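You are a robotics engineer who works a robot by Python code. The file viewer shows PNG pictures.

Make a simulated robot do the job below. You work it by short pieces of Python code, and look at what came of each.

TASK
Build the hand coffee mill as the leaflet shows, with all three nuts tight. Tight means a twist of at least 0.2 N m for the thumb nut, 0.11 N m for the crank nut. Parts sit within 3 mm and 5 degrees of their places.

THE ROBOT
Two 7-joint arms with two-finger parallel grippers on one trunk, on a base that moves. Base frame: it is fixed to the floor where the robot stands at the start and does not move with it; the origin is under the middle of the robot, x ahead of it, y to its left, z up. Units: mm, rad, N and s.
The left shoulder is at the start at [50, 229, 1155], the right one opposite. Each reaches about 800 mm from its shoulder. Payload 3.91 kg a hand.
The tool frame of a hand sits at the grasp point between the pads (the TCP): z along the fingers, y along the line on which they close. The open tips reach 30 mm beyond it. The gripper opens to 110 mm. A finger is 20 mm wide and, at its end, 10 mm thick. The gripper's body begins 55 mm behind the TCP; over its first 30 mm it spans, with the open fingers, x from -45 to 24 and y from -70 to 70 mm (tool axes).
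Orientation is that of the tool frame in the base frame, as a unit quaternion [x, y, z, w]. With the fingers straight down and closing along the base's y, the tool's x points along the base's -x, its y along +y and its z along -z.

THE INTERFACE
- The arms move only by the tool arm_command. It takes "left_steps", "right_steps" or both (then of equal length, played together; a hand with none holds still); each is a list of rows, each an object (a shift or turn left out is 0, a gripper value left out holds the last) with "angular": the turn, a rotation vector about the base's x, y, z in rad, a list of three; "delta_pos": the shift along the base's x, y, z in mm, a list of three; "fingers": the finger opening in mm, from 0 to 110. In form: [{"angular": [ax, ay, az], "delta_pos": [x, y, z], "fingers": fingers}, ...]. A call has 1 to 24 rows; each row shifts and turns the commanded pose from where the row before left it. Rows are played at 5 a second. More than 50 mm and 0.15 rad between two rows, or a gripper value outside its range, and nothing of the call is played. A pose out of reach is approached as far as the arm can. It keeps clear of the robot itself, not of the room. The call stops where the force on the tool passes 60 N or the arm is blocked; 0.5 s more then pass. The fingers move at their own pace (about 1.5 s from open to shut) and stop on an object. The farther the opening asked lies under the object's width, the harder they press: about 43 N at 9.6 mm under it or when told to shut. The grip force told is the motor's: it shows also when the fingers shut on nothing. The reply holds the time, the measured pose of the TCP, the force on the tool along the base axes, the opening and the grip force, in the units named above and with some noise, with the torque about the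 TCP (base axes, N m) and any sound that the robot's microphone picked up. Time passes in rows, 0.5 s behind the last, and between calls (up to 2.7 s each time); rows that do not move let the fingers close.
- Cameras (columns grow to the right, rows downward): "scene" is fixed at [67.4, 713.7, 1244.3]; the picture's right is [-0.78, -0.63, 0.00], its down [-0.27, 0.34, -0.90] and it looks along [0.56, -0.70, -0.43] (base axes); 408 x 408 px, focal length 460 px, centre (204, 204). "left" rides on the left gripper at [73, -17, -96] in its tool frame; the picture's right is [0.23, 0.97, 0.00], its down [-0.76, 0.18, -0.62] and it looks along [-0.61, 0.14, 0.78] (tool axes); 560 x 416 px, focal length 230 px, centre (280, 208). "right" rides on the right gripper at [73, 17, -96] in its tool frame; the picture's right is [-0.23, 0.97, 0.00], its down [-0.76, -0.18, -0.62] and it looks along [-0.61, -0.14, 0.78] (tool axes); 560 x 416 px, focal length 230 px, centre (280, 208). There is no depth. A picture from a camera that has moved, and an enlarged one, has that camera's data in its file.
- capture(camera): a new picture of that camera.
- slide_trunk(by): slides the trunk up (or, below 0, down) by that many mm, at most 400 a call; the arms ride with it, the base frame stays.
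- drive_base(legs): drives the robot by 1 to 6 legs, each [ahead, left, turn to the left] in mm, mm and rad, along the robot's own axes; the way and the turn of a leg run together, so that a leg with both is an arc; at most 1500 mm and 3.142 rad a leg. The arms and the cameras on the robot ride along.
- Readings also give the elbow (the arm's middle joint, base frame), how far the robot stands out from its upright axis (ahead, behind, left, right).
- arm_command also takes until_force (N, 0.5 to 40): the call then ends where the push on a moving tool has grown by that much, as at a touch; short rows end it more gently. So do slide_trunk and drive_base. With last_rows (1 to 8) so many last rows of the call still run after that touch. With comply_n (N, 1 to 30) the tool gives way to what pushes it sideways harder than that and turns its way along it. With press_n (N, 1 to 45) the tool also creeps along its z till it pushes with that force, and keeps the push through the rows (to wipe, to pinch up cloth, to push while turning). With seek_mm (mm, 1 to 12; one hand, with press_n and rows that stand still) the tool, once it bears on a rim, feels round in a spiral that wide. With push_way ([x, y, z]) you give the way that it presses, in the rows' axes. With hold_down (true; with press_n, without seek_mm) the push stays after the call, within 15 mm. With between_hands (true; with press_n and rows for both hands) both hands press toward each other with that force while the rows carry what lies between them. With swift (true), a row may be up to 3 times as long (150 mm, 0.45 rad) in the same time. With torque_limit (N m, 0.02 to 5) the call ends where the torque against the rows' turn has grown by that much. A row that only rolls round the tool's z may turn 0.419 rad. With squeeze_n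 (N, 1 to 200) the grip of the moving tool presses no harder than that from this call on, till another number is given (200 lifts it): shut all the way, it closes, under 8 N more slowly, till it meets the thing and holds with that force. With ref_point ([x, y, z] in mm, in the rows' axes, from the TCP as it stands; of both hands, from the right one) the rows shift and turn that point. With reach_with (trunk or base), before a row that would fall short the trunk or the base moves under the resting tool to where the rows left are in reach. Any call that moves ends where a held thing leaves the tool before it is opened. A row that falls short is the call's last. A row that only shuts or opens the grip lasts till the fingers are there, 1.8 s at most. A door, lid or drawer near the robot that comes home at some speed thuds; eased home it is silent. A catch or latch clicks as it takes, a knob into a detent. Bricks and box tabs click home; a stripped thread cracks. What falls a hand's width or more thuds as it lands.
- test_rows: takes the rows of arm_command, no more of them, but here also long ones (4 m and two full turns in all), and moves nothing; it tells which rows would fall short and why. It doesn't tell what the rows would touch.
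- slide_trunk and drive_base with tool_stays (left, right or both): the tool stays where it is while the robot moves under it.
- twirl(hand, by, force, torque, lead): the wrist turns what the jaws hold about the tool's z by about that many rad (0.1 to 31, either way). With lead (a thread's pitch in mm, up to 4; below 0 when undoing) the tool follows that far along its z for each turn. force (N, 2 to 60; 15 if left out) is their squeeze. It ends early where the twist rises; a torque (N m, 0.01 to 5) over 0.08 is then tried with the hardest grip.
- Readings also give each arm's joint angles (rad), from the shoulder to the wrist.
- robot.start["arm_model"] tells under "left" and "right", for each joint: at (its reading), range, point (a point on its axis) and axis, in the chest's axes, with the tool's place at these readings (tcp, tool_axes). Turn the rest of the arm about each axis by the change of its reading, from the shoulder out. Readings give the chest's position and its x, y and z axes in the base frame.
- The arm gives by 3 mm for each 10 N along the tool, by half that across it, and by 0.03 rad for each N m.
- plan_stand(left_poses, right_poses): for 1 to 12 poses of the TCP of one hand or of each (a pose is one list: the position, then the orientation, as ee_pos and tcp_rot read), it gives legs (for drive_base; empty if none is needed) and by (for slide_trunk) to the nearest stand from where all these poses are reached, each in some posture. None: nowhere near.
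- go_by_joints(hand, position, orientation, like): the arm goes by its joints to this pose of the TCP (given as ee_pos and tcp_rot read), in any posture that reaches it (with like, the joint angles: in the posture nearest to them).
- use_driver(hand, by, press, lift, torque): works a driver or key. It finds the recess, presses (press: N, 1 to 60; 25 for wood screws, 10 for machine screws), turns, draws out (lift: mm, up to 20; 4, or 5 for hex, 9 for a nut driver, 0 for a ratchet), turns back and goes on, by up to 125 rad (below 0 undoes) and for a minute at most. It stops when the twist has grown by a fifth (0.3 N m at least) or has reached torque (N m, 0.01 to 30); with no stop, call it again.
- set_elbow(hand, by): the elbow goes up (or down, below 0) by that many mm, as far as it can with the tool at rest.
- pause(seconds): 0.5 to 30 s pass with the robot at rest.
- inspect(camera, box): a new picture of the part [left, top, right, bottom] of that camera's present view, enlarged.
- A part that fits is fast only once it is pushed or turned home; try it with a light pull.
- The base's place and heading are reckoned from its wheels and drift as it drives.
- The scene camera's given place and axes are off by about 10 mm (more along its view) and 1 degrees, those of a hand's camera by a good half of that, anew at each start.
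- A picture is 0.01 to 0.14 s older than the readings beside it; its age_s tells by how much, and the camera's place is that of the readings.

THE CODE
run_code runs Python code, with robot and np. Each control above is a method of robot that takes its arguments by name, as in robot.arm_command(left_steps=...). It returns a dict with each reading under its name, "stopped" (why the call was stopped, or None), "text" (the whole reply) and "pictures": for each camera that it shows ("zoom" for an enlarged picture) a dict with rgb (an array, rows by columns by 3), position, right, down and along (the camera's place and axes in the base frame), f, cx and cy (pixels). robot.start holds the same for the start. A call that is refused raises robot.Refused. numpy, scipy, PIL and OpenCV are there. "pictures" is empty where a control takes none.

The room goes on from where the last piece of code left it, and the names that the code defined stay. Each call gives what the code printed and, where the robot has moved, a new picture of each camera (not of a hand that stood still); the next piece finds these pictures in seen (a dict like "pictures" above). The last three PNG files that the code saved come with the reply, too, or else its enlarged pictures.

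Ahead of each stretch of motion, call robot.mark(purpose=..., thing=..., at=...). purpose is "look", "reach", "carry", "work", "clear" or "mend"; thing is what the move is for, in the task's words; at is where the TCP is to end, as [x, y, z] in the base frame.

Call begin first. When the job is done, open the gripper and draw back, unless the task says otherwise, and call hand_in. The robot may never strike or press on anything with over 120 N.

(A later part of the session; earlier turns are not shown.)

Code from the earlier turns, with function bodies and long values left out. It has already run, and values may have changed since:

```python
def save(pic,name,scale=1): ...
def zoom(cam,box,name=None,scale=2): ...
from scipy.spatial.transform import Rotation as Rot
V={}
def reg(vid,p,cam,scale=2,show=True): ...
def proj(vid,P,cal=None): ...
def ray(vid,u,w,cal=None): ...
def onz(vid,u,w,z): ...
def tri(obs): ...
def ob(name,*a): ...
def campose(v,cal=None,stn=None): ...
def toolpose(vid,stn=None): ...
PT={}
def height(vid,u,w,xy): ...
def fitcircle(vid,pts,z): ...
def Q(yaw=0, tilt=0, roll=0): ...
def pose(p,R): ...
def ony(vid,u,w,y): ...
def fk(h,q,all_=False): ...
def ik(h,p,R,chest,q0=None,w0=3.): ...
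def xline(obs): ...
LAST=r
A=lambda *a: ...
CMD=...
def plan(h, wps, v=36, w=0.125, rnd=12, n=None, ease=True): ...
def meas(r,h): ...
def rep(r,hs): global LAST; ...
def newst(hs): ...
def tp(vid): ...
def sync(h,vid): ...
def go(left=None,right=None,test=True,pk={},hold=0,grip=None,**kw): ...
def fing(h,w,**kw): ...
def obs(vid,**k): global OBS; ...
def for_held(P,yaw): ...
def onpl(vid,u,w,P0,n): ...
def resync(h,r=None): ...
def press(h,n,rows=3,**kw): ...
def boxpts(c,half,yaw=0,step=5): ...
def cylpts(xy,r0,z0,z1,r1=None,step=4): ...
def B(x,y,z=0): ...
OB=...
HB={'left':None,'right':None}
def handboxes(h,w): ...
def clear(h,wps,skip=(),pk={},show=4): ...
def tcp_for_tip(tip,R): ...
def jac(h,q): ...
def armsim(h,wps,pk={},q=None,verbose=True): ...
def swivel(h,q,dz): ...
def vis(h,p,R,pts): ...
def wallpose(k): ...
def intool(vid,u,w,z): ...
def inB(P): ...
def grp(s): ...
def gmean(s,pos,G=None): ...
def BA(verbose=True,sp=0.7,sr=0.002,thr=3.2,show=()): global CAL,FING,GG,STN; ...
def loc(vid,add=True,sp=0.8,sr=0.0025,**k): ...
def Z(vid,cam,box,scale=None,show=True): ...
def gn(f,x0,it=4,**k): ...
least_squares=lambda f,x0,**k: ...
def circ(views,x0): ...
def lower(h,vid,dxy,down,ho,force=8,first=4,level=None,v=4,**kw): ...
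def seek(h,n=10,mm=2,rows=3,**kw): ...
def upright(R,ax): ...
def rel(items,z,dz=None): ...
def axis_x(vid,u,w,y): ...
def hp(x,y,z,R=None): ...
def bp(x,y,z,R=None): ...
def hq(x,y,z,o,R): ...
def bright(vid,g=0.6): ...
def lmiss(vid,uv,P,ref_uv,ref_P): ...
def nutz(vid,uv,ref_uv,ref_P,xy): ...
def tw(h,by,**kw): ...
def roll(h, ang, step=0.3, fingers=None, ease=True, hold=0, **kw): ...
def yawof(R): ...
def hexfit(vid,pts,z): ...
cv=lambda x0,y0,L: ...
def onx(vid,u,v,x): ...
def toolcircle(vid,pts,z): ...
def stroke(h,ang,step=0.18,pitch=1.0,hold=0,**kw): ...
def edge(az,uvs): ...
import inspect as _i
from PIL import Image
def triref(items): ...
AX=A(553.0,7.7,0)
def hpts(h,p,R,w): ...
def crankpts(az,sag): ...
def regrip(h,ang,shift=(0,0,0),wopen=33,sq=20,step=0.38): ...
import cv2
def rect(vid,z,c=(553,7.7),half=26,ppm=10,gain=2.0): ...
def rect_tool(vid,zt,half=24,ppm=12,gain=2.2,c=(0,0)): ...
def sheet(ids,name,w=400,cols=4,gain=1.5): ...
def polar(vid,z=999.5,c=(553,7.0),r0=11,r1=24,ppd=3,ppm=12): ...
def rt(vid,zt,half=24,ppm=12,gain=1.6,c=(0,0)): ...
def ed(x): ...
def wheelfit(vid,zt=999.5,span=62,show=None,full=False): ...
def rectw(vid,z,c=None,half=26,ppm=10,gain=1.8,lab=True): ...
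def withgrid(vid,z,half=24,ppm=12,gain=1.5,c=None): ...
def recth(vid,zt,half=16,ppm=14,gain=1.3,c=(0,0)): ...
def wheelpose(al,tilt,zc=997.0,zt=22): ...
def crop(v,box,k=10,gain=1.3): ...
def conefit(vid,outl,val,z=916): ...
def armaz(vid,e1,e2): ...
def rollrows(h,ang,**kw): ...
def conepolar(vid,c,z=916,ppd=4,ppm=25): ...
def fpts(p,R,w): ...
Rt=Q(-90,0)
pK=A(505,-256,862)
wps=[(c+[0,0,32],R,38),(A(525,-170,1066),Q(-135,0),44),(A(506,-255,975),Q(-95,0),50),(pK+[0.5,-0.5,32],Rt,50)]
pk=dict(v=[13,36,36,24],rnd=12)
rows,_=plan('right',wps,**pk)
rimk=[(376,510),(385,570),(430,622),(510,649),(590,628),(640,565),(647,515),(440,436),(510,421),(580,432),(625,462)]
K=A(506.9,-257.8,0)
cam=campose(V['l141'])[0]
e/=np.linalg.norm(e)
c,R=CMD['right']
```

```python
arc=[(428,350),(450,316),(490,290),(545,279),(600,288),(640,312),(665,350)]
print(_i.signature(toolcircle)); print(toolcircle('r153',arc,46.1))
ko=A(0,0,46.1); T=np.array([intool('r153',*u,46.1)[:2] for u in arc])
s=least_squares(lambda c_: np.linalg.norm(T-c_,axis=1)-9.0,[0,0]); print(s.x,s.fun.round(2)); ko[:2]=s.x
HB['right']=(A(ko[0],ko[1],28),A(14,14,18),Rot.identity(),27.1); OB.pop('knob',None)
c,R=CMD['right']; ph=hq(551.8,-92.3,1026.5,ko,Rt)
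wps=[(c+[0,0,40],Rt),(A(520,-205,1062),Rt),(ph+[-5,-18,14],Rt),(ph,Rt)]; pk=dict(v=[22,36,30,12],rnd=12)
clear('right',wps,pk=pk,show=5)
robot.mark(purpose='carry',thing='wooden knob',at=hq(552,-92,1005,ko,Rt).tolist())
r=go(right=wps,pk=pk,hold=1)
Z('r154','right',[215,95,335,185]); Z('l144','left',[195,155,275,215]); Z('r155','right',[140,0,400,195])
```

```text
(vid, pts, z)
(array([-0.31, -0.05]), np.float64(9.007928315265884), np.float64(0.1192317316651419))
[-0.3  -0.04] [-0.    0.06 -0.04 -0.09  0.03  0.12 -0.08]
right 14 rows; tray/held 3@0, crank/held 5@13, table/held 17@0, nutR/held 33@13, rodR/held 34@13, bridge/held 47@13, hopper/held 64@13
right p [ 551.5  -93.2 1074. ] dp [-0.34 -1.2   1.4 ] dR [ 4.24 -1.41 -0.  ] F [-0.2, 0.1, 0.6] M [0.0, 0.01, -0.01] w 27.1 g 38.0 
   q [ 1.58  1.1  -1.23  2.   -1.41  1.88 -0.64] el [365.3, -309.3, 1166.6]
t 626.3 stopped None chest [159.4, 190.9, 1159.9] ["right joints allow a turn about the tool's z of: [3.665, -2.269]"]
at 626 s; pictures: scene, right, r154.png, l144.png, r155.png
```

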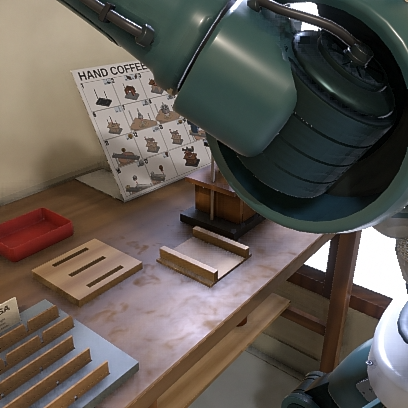

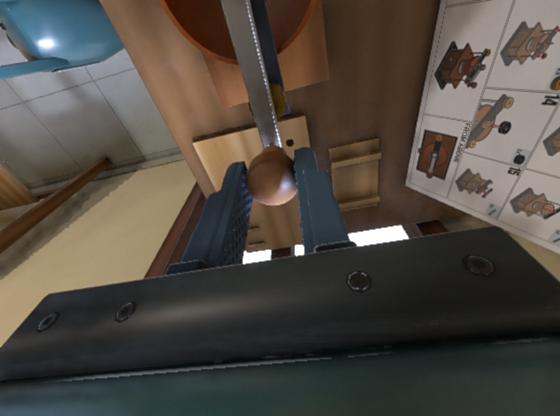

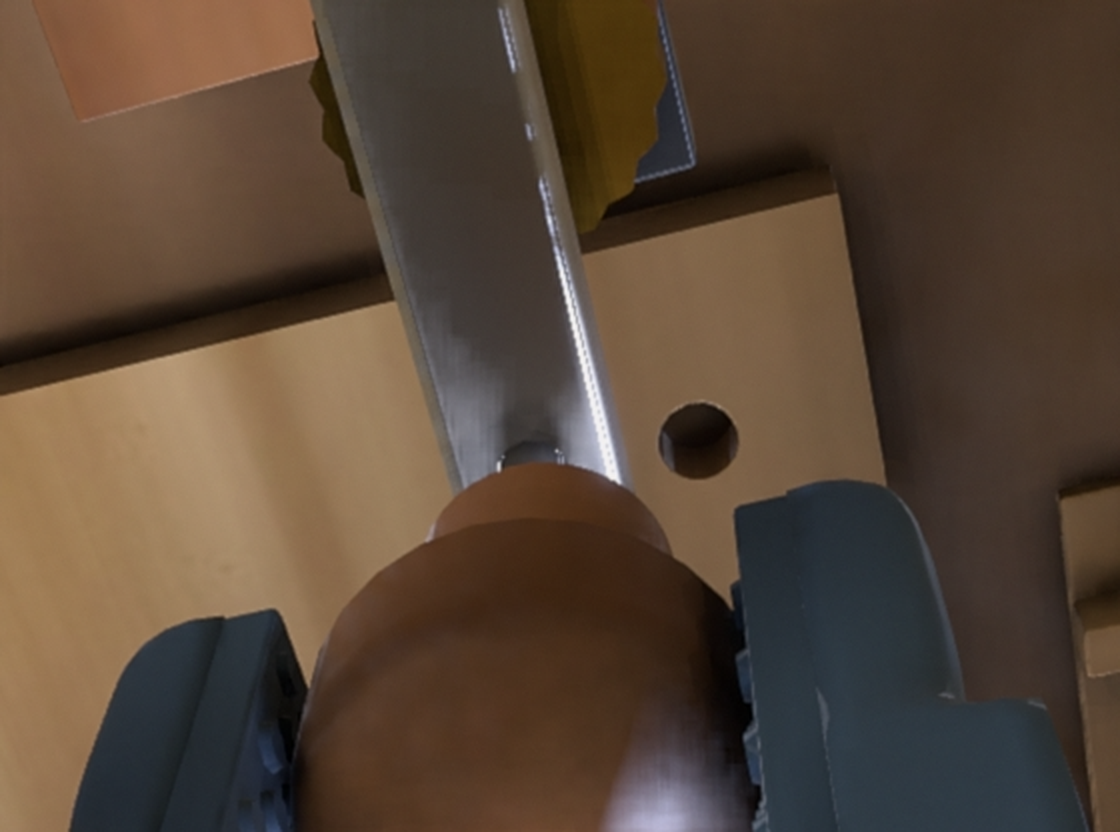

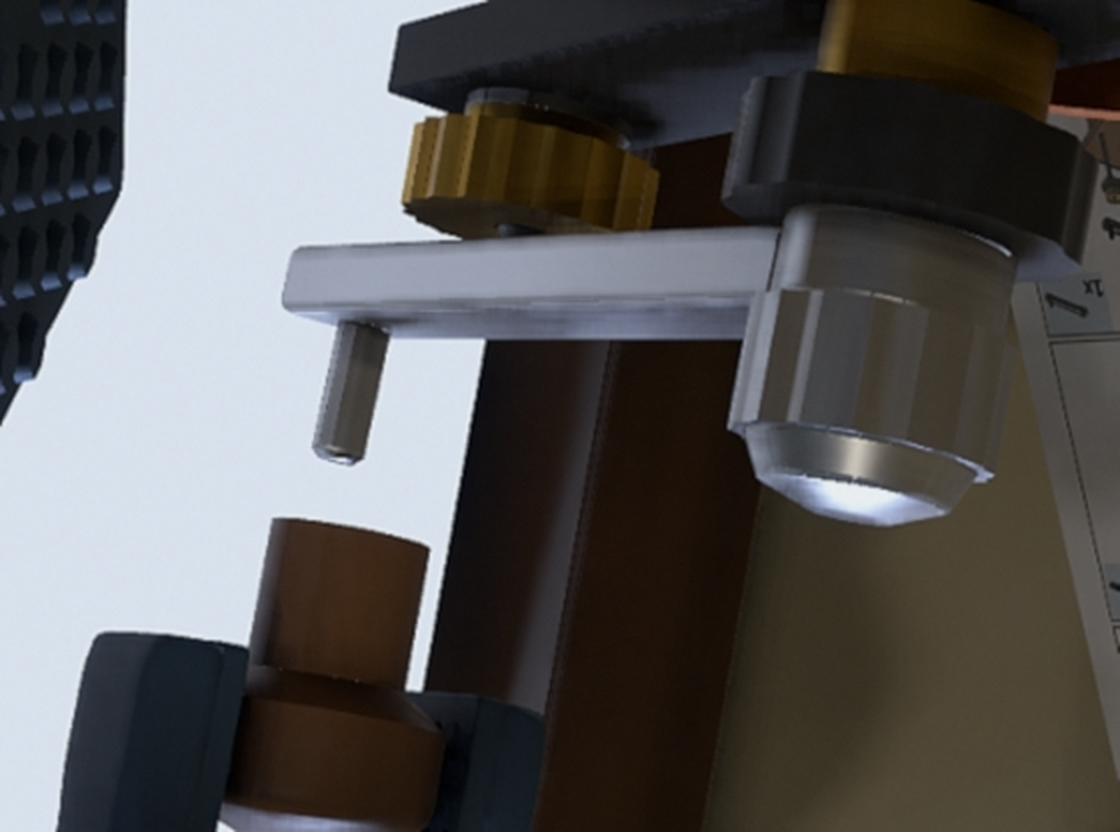

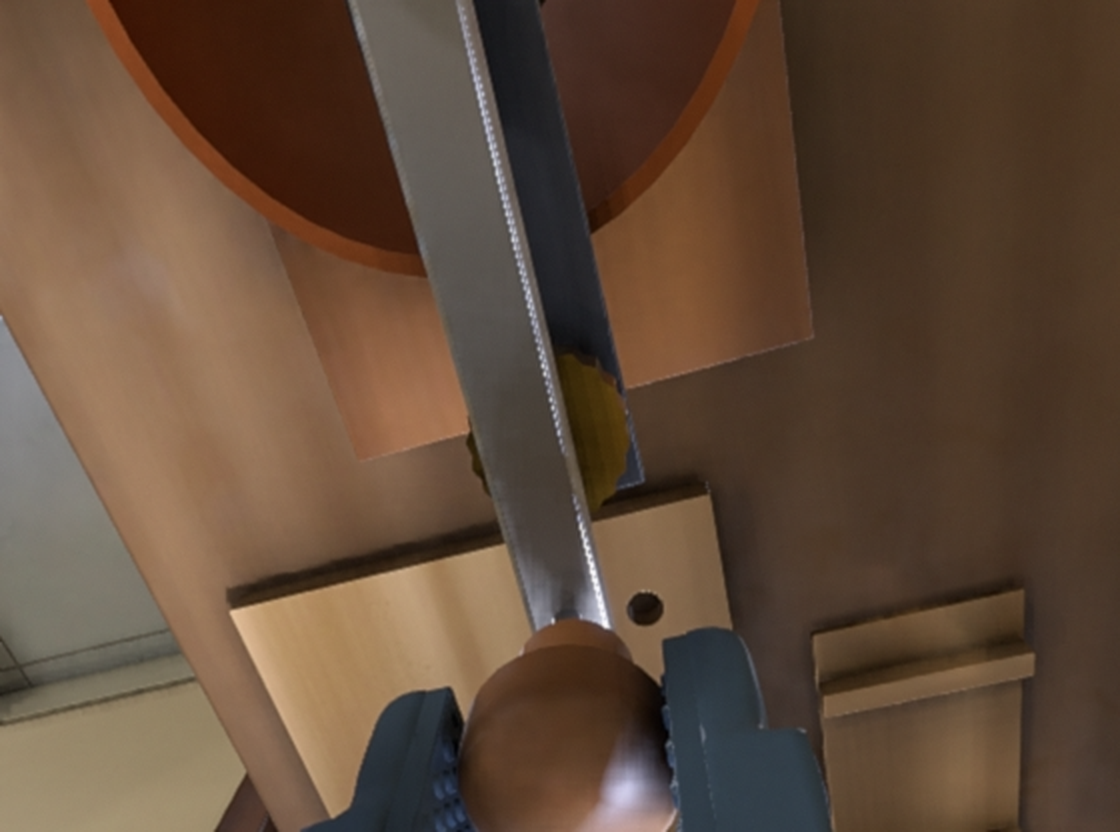

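```python
T=np.array([intool('r154',*u,46.1)[:2] for u in [(430,535),(455,497),(490,474),(545,463),(600,473),(640,497),(668,535)]])
s=least_squares(lambda c_: np.linalg.norm(T-c_,axis=1)-9.0,[0,0]); print('stem in tool',s.x); ko[:2]=s.x
p,R=tp('r154'); S=p+R.apply(ko); print('S',S,'tool',p)
off=proj('l144',S)-A(351.5,534.5,0)[:2]; print('left off',off, 'rodR',proj('l144',PT['rodRtop']))
def pinbase(x):
    P=np.array([onz('r154',*u,x[2])[:2] for u in [(498,465),(503,452),(516,443),(533,440),(550,444),(562,456)]])
    return np.r_[(np.linalg.norm(P-x[:2],axis=1)-3.0)*10,(proj('l144',x)-off-[364,327])]
s=least_squares(pinbase,[551,-92,1004]); B=s.x; print('pin base',B,s.fun.round(1))
c_,d_=ray('l144',*(A(337,457,0)[:2]+off)); Tp=c_+d_*((B+[0,0,15.5]-c_)@d_); print('pin top',Tp,'lean',Tp-B)
print('arm centre',(onz('r154',457,492,B[2])+onz('r154',622,484,B[2]-1))/2,onz('r154',457,492,B[2]),onz('r154',616,484,B[2]))
print('move',Tp-S)
print('bridge corner',onz('r154',695,165,979.6),'nutR',fitcircle('r154',[(308,80),(322,140),(352,190),(590,232),(632,190),(657,135),(668,75),(662,20)],993.3))
```

```text
stem in tool [-0.31  0.05]
S [ 552.04  -91.99 1028.7 ] tool [ 551.98  -91.8  1074.8 ]
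left off [-13.29   5.58] rodR [519.74 239.99]
pin base [ 549.71  -93.69 1004.88] [-1.1  0.6  0.3 -0.   0.2 -1.3 -0.6  0.1]
pin top [ 549.46  -93.79 1020.21] lean [-0.25 -0.1  15.33]
arm centre [ 549.92  -94.94 1004.38] [ 543.52  -93.56 1004.88] [ 555.96  -95.8  1004.88]
move [-2.58 -1.8  -8.5 ]
bridge corner [566.34 -80.61 979.6 ] nutR (array([552.76, -67.02]), np.float64(13.617278301633693), np.float64(0.15305021358405213))
at 626 s; pictures: none, as the robot has not moved
```

```python
resync('right'); c,R=CMD['right']
r=go(right=[(c+[-2.5,-1.85,-6.0],R)],pk=dict(v=2.5),hold=1)
Z('r156','right',[215,95,335,185]); Z('l145','left',[200,165,250,202])
```

```text
right p [ 551.   -94.8 1066.3] dp [ 2.    0.25 -1.7 ] dR [ 4.24  1.41 -0.  ] F [-0.4, 0.1, -0.6] M [0.01, -0.01, -0.01] w 27.1 g 38.2 
   q [ 1.57  1.12 -1.23  2.02 -1.42  1.87 -0.65] el [362.1, -310.0, 1164.4]
t 627.8 stopped None chest [159.5, 190.8, 1159.9] ["right joints allow a turn about the tool's z of: [3.665, -2.269]"]
at 628 s; pictures: scene, right, r156.png, l145.png
```

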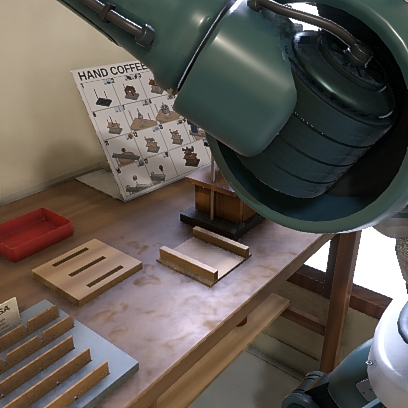

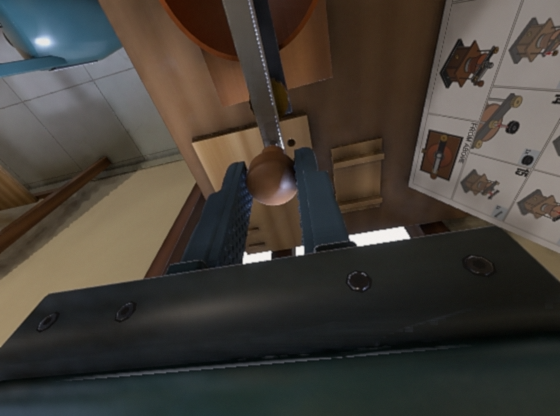

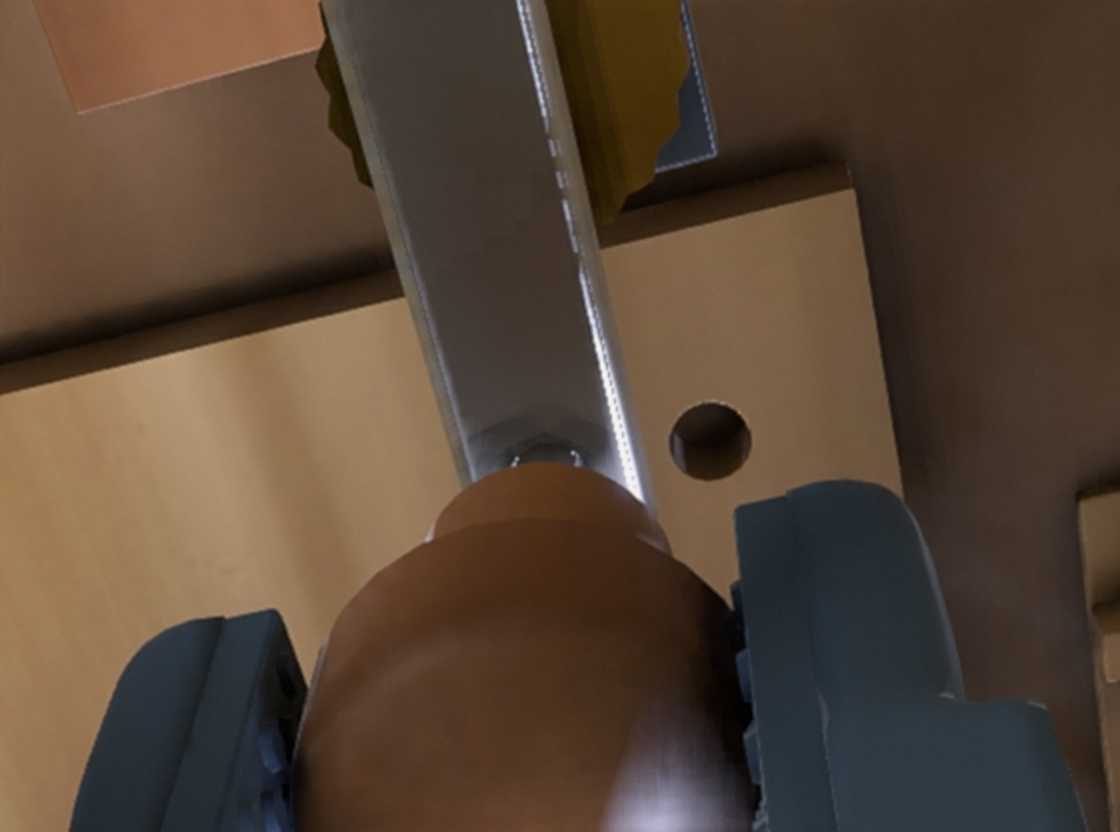

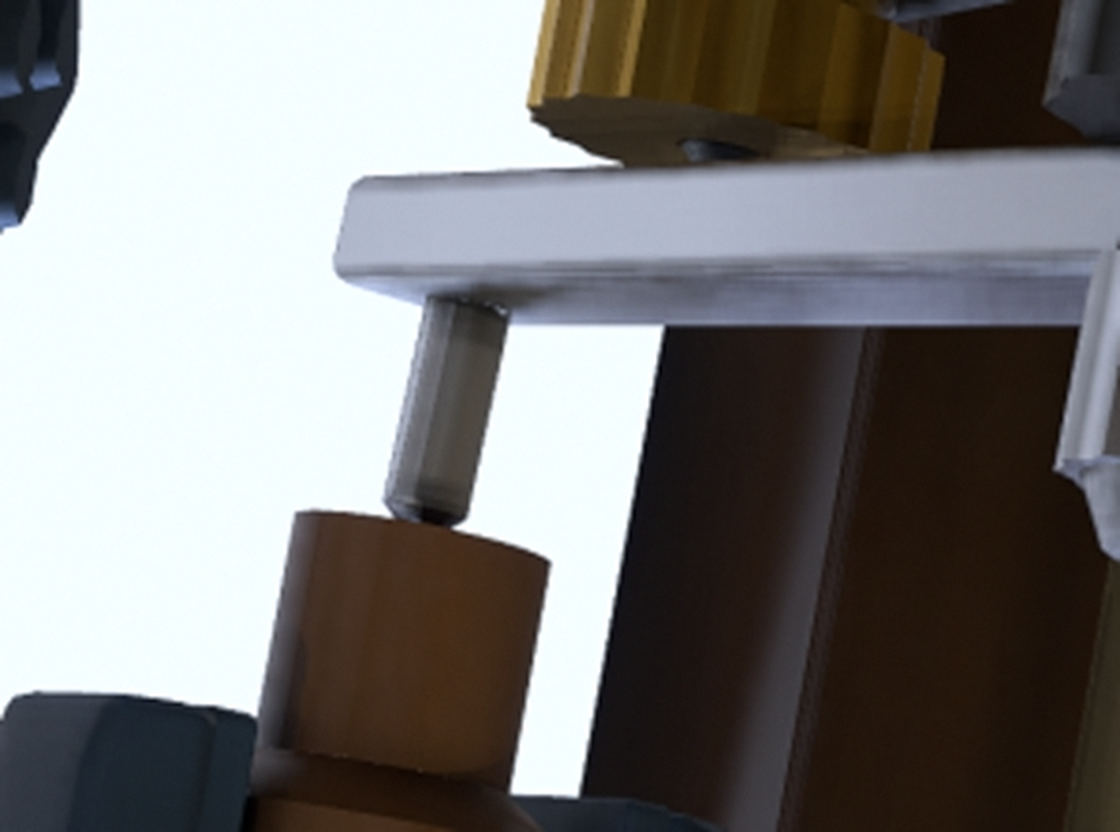

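```python
p,R=tp('r156'); S=p+R.apply(ko); off=proj('l145',S)-np.array([423,539.])
def pinbase(x):
    P=np.array([onz('r156',*u,x[2])[:2] for u in [(512,466),(517,455),(530,446),(547,442),(565,446),(578,457)]])
    return np.r_[(np.linalg.norm(P-x[:2],axis=1)-3.0)*15,(proj('l145',x)-off-[467,307])]
s=least_squares(pinbase,[550,-93,1004]); B=s.x; print('pin base',B,s.fun.round(1))
c_,d_=ray('l145',*(np.array([425,518.])+off)); Tp=c_+d_*((B+[0,-0.3,15.5]-c_)@d_); print('pin top',Tp,'move',Tp-S)
print('arm centre x',(onz('r156',463,487,B[2])+onz('r156',645,497,B[2]))/2-S)
```

```text
pin base [ 549.84  -94.95 1004.12] [-0.8  0.8 -0.  -0.  -0.3 -1.5 -1.8  0.2]
pin top [ 549.87  -95.22 1019.49] move [-0.29  0.3  -1.45]
arm centre x [ -0.13  -0.45 -16.83]
at 628 s; pictures: none, as the robot has not moved
```

```python
c,R=CMD['right']; z0_=LAST['right_ee_pos'][2]
r=go(right=[(c+[0,0,-4],R),(c+[0,0,-19.5],R)],pk=dict(v=[1.3,2.2],rnd=0),until_force=5)
print('sank',z0_-r['right_ee_pos'][2])
if r['stopped']: resync('right')
Z('r157','right',[215,95,335,185]); Z('l146','left',[195,155,275,215])
```

```text
right p [ 549.3  -93.6 1061.7] dp [ 0.3   1.45 13.2 ] dR [ 4.24 -1.41 -0.  ] F [-0.5, 0.0, -0.2] M [0.0, 0.0, 0.03] w 27.1 g 38.4 
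   q [ 1.55  1.12 -1.24  2.02 -1.43  1.86 -0.65] el [357.1, -309.1, 1163.5]
t 629.7 stopped stopped in row 7 (right hand): the force on the tool changed by as much as was asked; the commanded pose now lies on the row's line, as far along as the tool got chest [159.5, 190.8, 1159.9] ["right joints allow a turn about the tool's z of: [3.665, -2.269]", "stopped in row 7 (right hand): the force on the tool changed by as much as was asked; the commanded pose now lies on the row's line, as far along as the tool got"]
sank 4.599999999999909
at 630 s; pictures: scene, right, r157.png, l146.png
```

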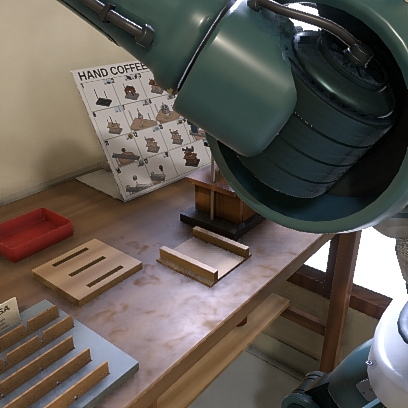

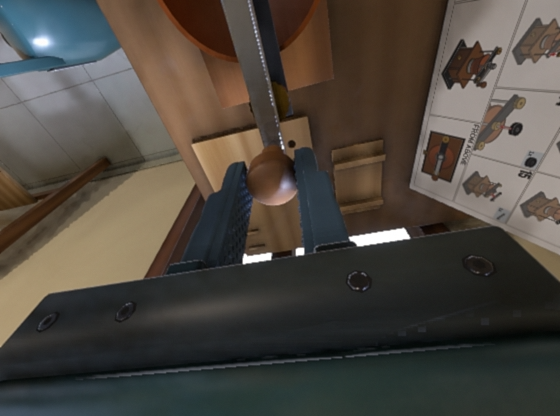

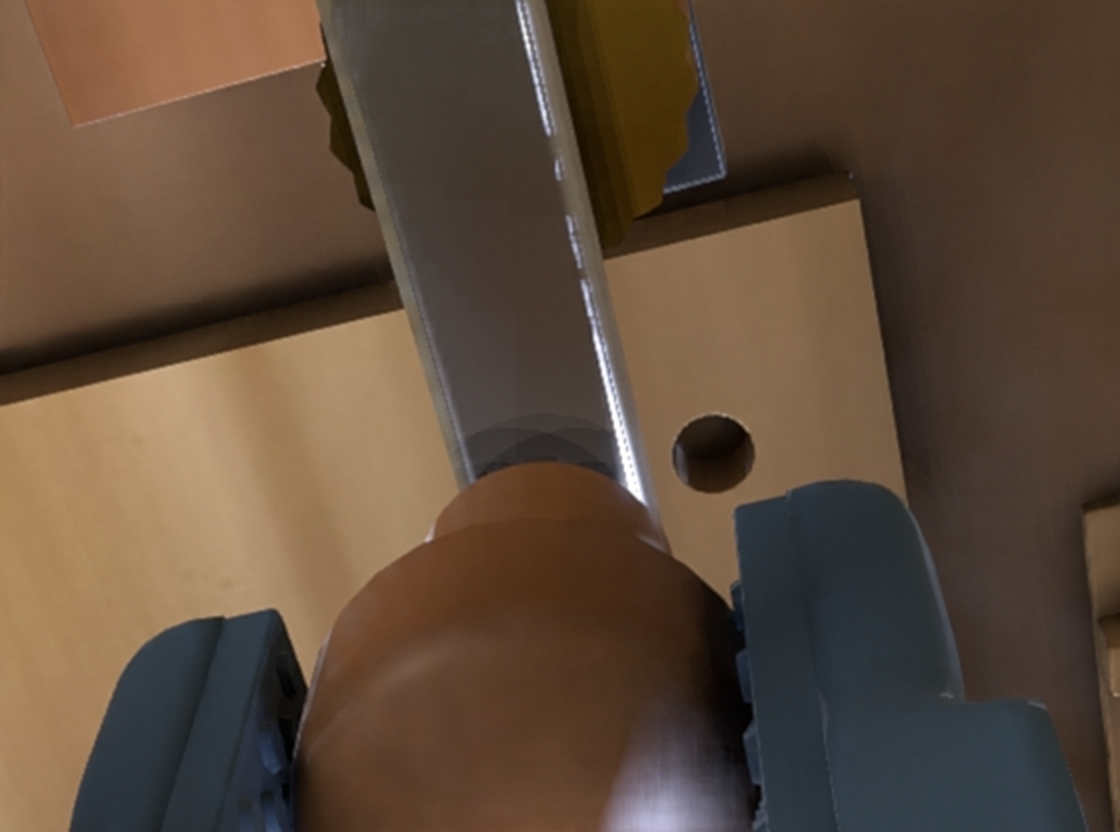

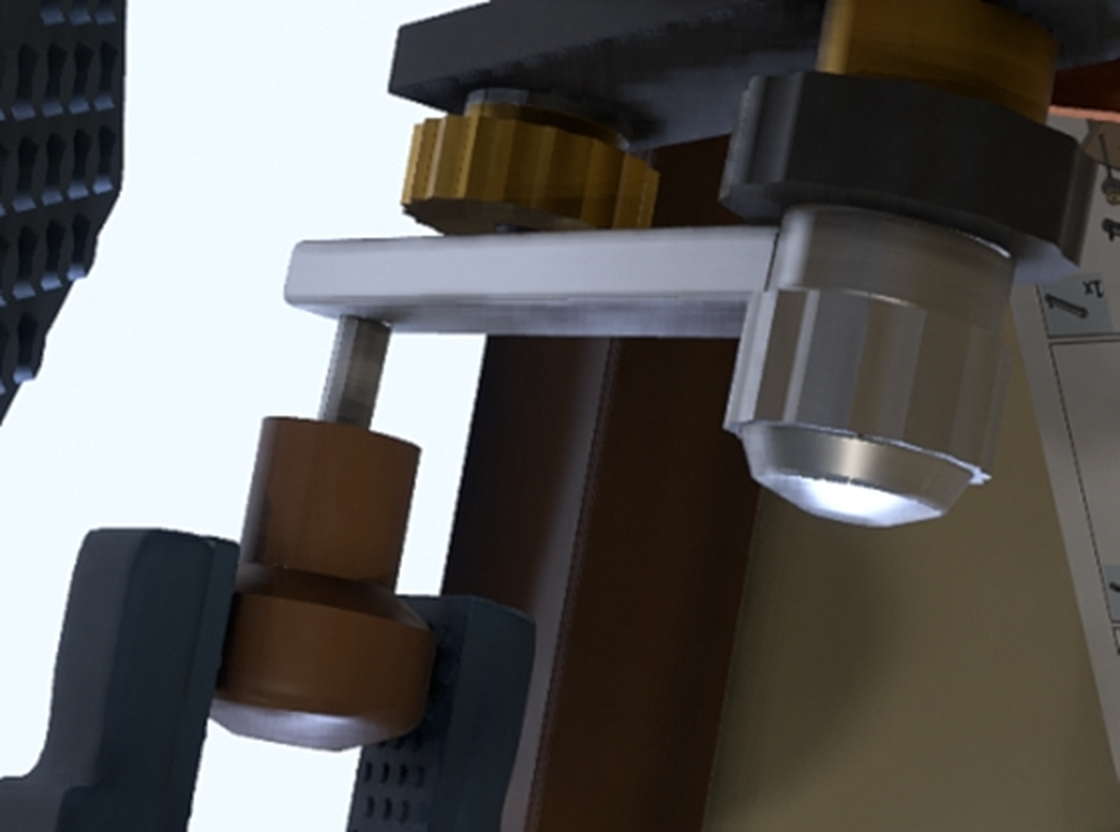

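```python
robot.mark(purpose='work',thing='wooden knob',at=[550,-93.5,1049])
c,R=CMD['right']; z0_=LAST['right_ee_pos'][2]
r=go(right=[(c+[0,0,-15.5],R)],pk=dict(v=1.6,rnd=0),until_force=11)
print('sank',z0_-r['right_ee_pos'][2])
if r['stopped']: resync('right')
Z('r158','right',[215,95,335,185]); Z('l147','left',[195,155,275,215])
```

```text
right p [ 550.2  -94.3 1048.2] dp [ 0.9 -0.7  2. ] dR [ 4.24 -1.41 -0.  ] F [0.2, -2.3, 2.4] M [0.05, 0.03, 0.03] w 27.1 g 38.3 
   q [ 1.52  1.13 -1.25  2.04 -1.46  1.82 -0.65] el [357.0, -310.3, 1159.2]
t 632.3 stopped None chest [159.2, 190.8, 1159.9] ["right joints allow a turn about the tool's z of: [3.665, -2.269]", 'heard: snap']
sank 13.5
at 632 s; pictures: scene, right, r158.png, l147.png
```

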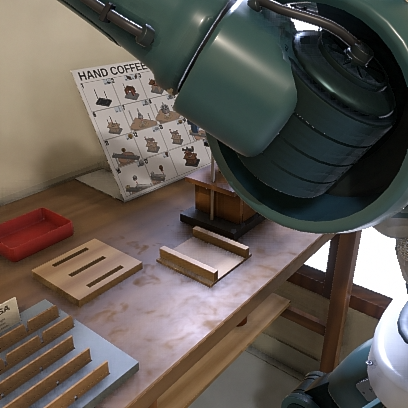

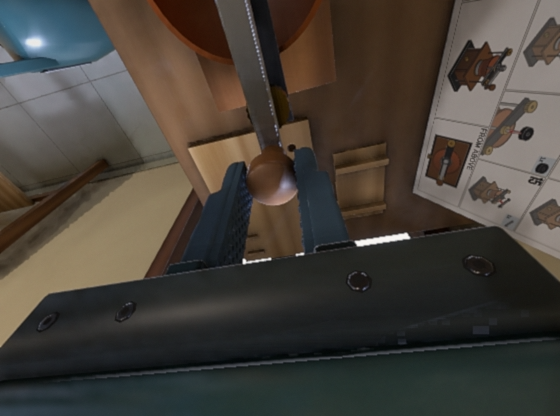

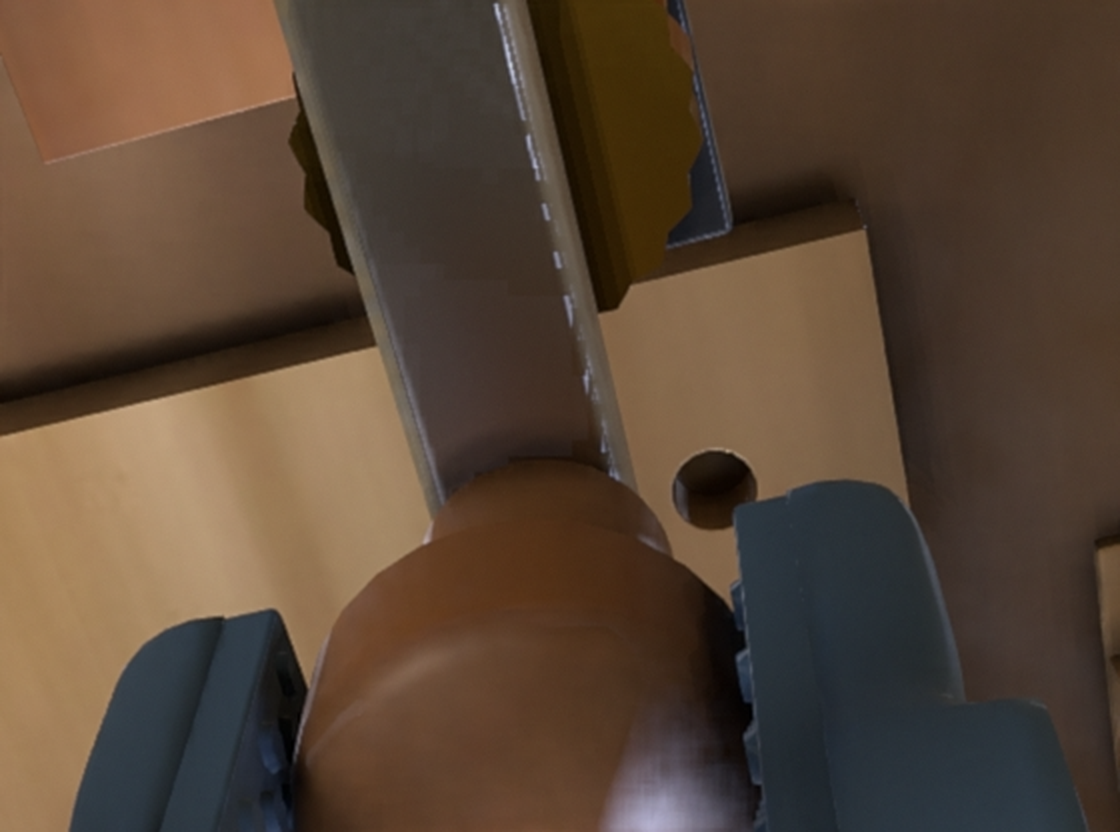

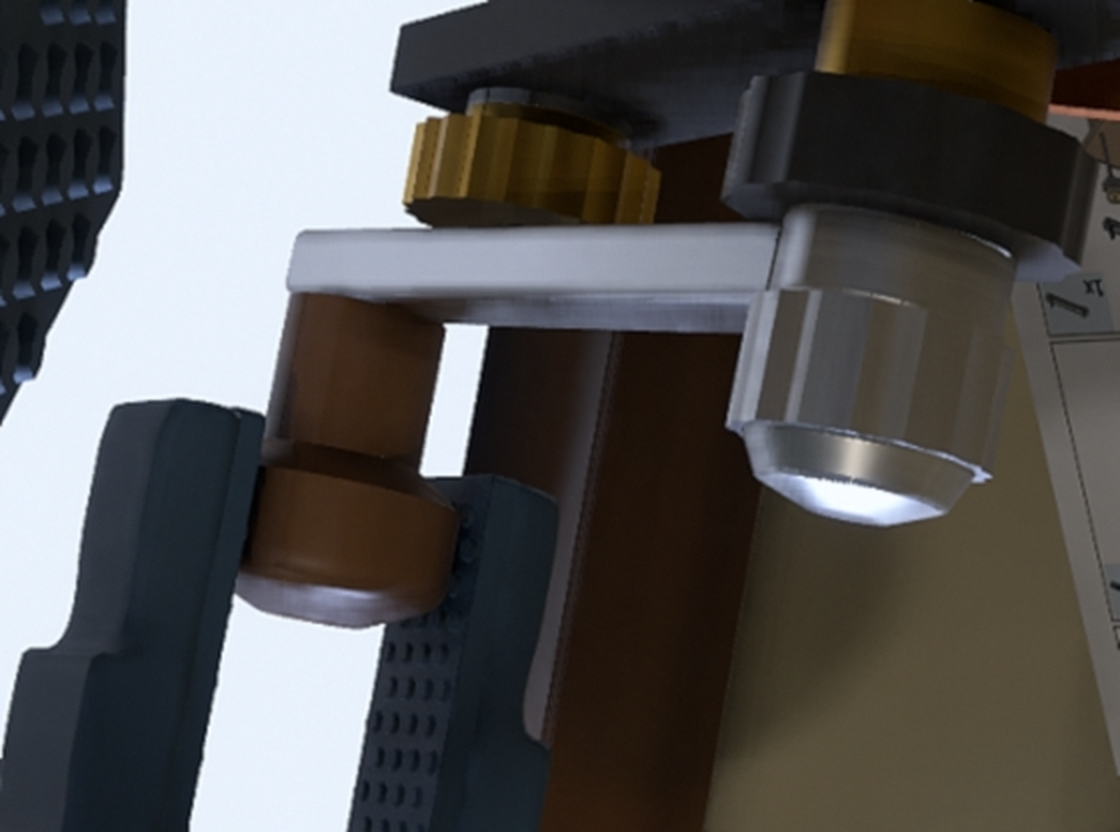

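```python
c,R=CMD['right']; z0_=LAST['right_ee_pos'][2]
r=go(right=[(c+[2.8,0.8,5.0],R),(c+[2.8,0.8,10.0],R)],pk=dict(v=[1.6,1.2],rnd=0),until_force=5)
print('rose',r['right_ee_pos'][2]-z0_)
if r['stopped']: resync('right')
Z('r159','right',[140,0,400,195]); Z('l148','left',[195,155,275,215])
```

```text
right p [ 553.4  -91.2 1054.8] dp [ 1.3  1.6 -1.4] dR [ 1.41 -1.41 -1.41] F [-0.5, 0.1, -3.3] M [-0.08, 0.02, 0.03] w 27.1 g 37.8 
   q [ 1.54  1.11 -1.24  2.02 -1.45  1.85 -0.65] el [363.4, -310.8, 1160.4]
t 634.6 stopped None chest [159.5, 190.9, 1159.9] ["right joints allow a turn about the tool's z of: [3.665, -2.269]"]
rose 6.599999999999909
at 635 s; pictures: scene, right, r159.png, l148.png
```

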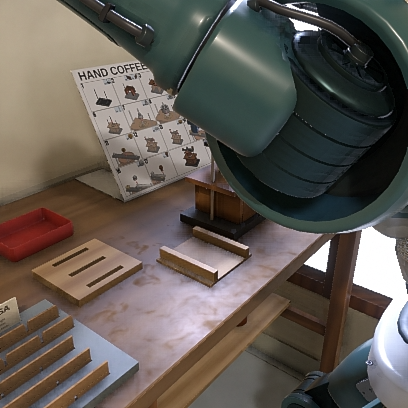

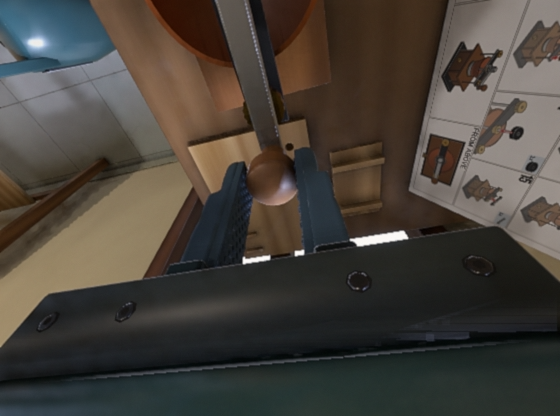

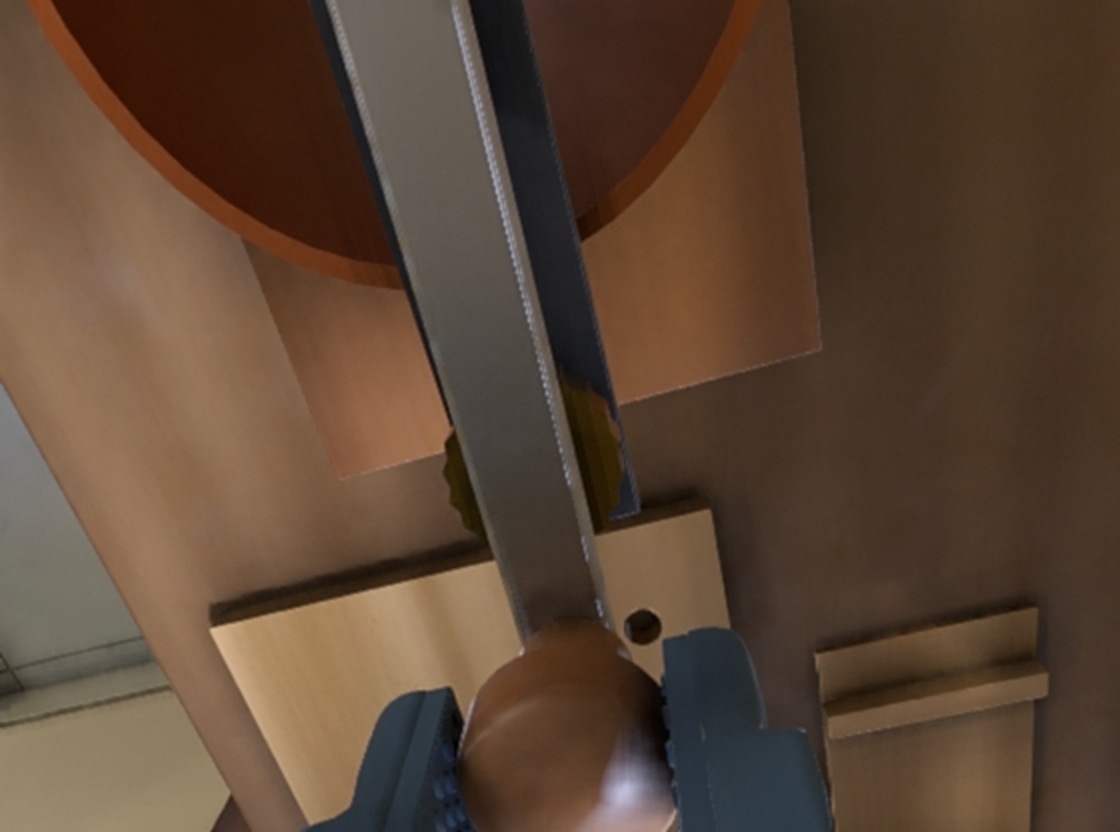

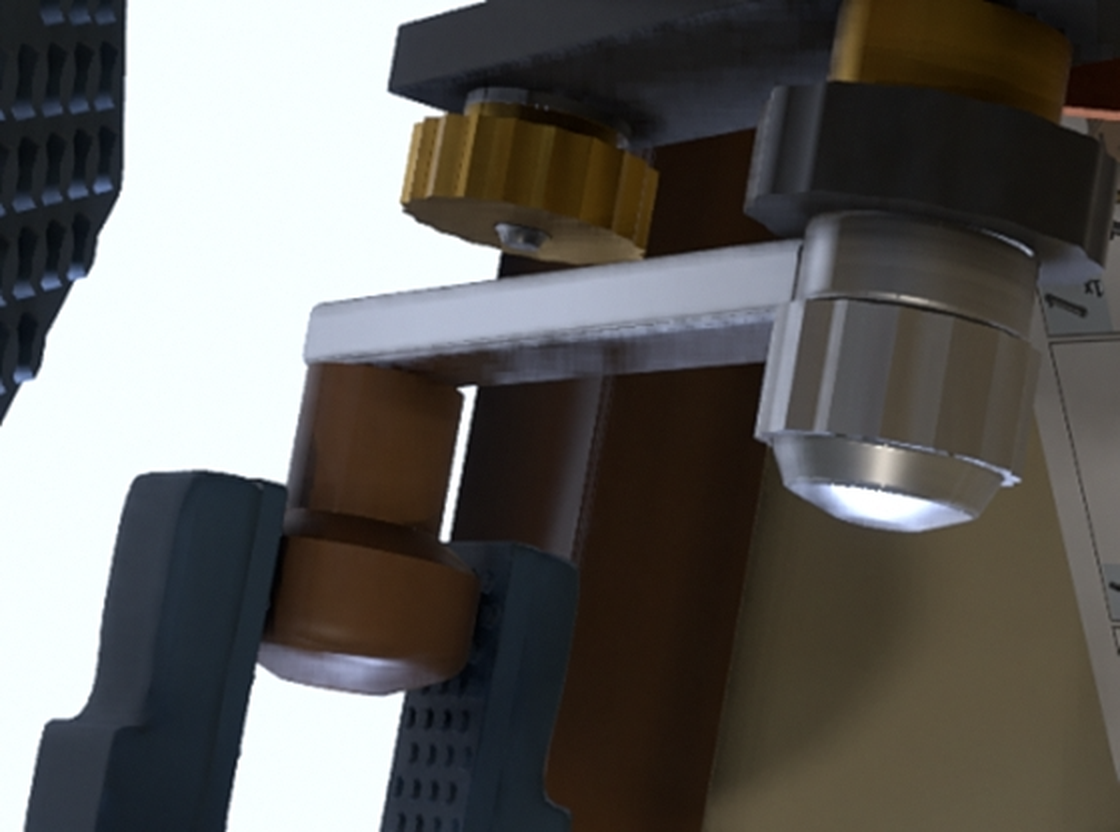

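```python
c,R=CMD['right']
robot.mark(purpose='clear',thing='wooden knob',at=[490,-150,1130])
r=go(right=[(c+[0.2,-1.2,-6.3],R)],pk=dict(v=2.2),hold=1,grip=40)
Z('l149','left',[195,155,275,215],show=False)
HB['right']=None; c,R=CMD['right']
wps=[(c+[0,0,42],R,48),(A(500,-150,1135),Q(-90,0),70)]; pk=dict(v=[14,24],rnd=10)
go(right=wps,pk=pk,test='only')
print(r['right_contact_force'],r['right_grip_width'])
if r['right_grip_width']>36:
    r=go(right=wps,pk=pk,hold=1)
Z('l150','left',[195,135,325,232]); Z('r160','right',[240,0,460,165])
```

```text
right p [ 553.9  -92.1 1050.6] dp [1.6 1.9 0.7] dR [ 5.66 -2.83 -0.  ] F [-0.5, 0.5, 0.7] M [0.0, 0.01, 0.0] w 40.2 g 0.2 
   q [ 1.52  1.12 -1.24  2.02 -1.46  1.83 -0.65] el [362.5, -308.7, 1158.4]
t 636.3 stopped None chest [159.4, 190.9, 1159.9] ["right joints allow a turn about the tool's z of: [3.665, -2.269]"]
TEST 9 every row is in reach
[-0.5, 0.5, 0.7] 40.2
right p [ 501.8 -148.2 1132.8] dp [ 1.8  1.8 -2.2] dR [ 5.66 -2.83 -0.  ] F [0.0, -0.2, -0.2] M [0.0, 0.01, -0.02] w 69.9 g 0.1 
   q [ 1.84  1.3  -1.28  2.04 -1.24  2.01 -0.75] el [302.1, -332.6, 1190.1]
t 638.9 stopped None chest [159.4, 189.9, 1158.3] ["right joints allow a turn about the tool's z of: [3.665, -2.269]"]
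at 639 s; pictures: scene, right, l150.png, r160.png
```

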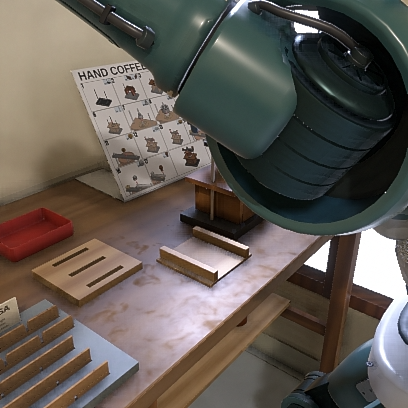

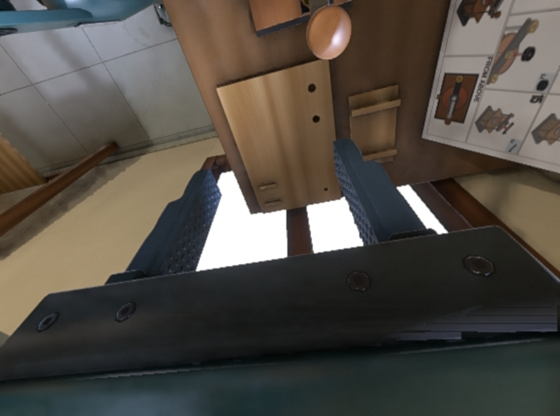

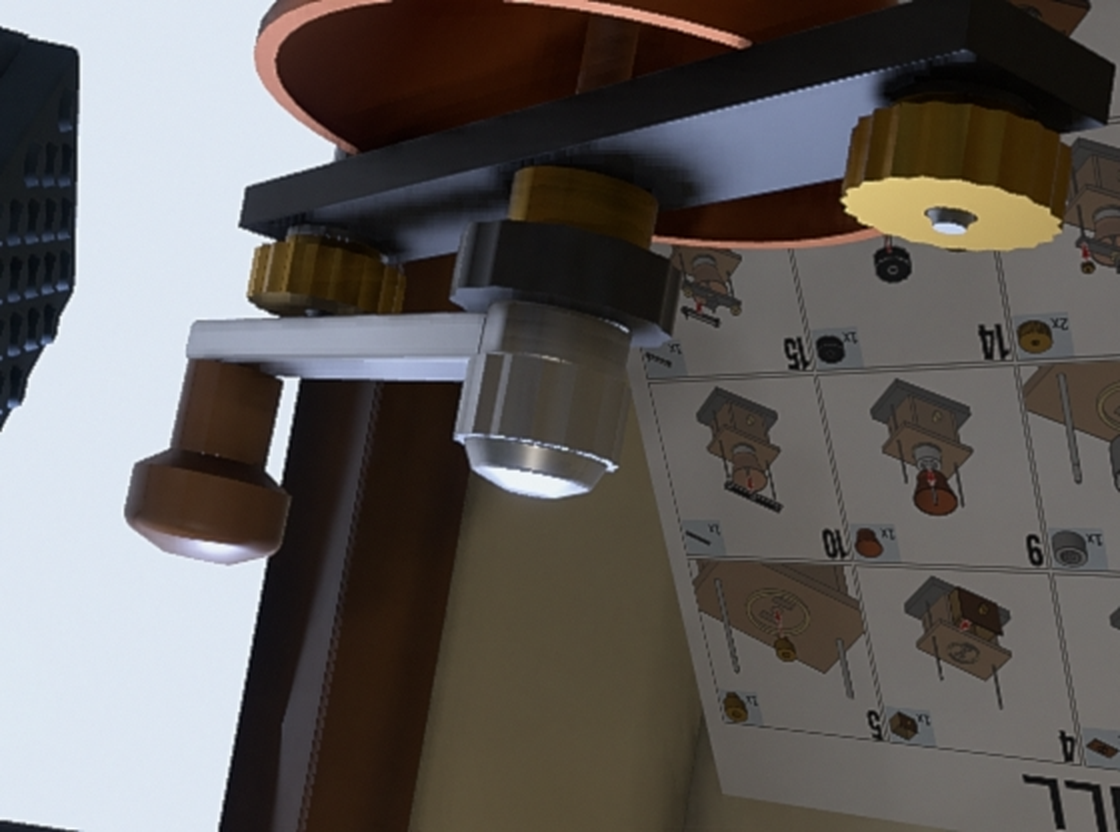

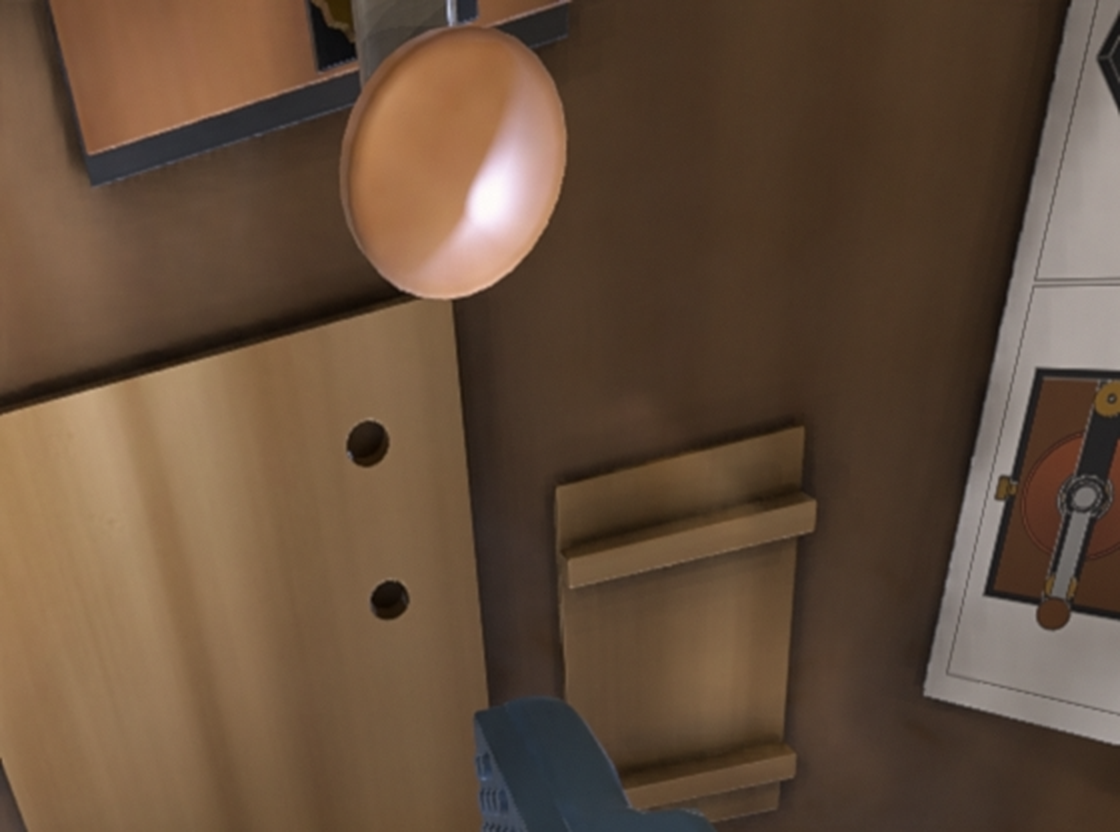

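```python
Z('l151','left',[130,0,420,215]); Z('s22','scene',[140,130,300,290]); Z('l152','left',[195,155,275,215],show=False)
im=V['l151']['rgb'][::-1,::-1]; Image.fromarray(np.clip(255*(im/255.)**(1/1.4),0,255).astype('u1')).resize((1120,832),Image.LANCZOS).save('l151.png')
a=V['l144']['rgb']; b=V['l152']['rgb']
ga=ed(cv2.cvtColor(a,cv2.COLOR_RGB2GRAY).astype('f4')); gb=ed(cv2.cvtColor(b,cv2.COLOR_RGB2GRAY).astype('f4'))
Image.fromarray(np.clip(np.stack([ga,gb,gb],-1),0,255).astype('u1')).resize((1120,832),Image.LANCZOS).save('/tmp/c3.png')
ck,rk,e=fitcircle('r160',[(341,170),(360,255),(400,290),(450,298),(510,270),(555,200),(566,140),(545,65),(480,27),(410,42),(365,90)],1035)
print('knob',ck,rk,e,'bridge corner',onz('r160',318,71,979.6),'top corner',onz('r160',87,152,PT['uFR'][2]),PT['uFR'])
off=onz('r160',87,152,PT['uFR'][2])-PT['uFR']; d=ck-off[:2]-AX[:2]; print('az',np.degrees(np.arctan2(d[1],d[0])),np.hypot(*d))
```

```text
knob [552.77 -94.66] 14.359748626560682 0.34757766825519454 bridge corner [542.   -79.87 979.6 ] top corner [496.41 -80.06 899.74] [496.14 -81.35 899.74]
az -90.27767444462197 103.65707157537472
at 639 s; pictures: s22.png, l151.png, c3.png
```

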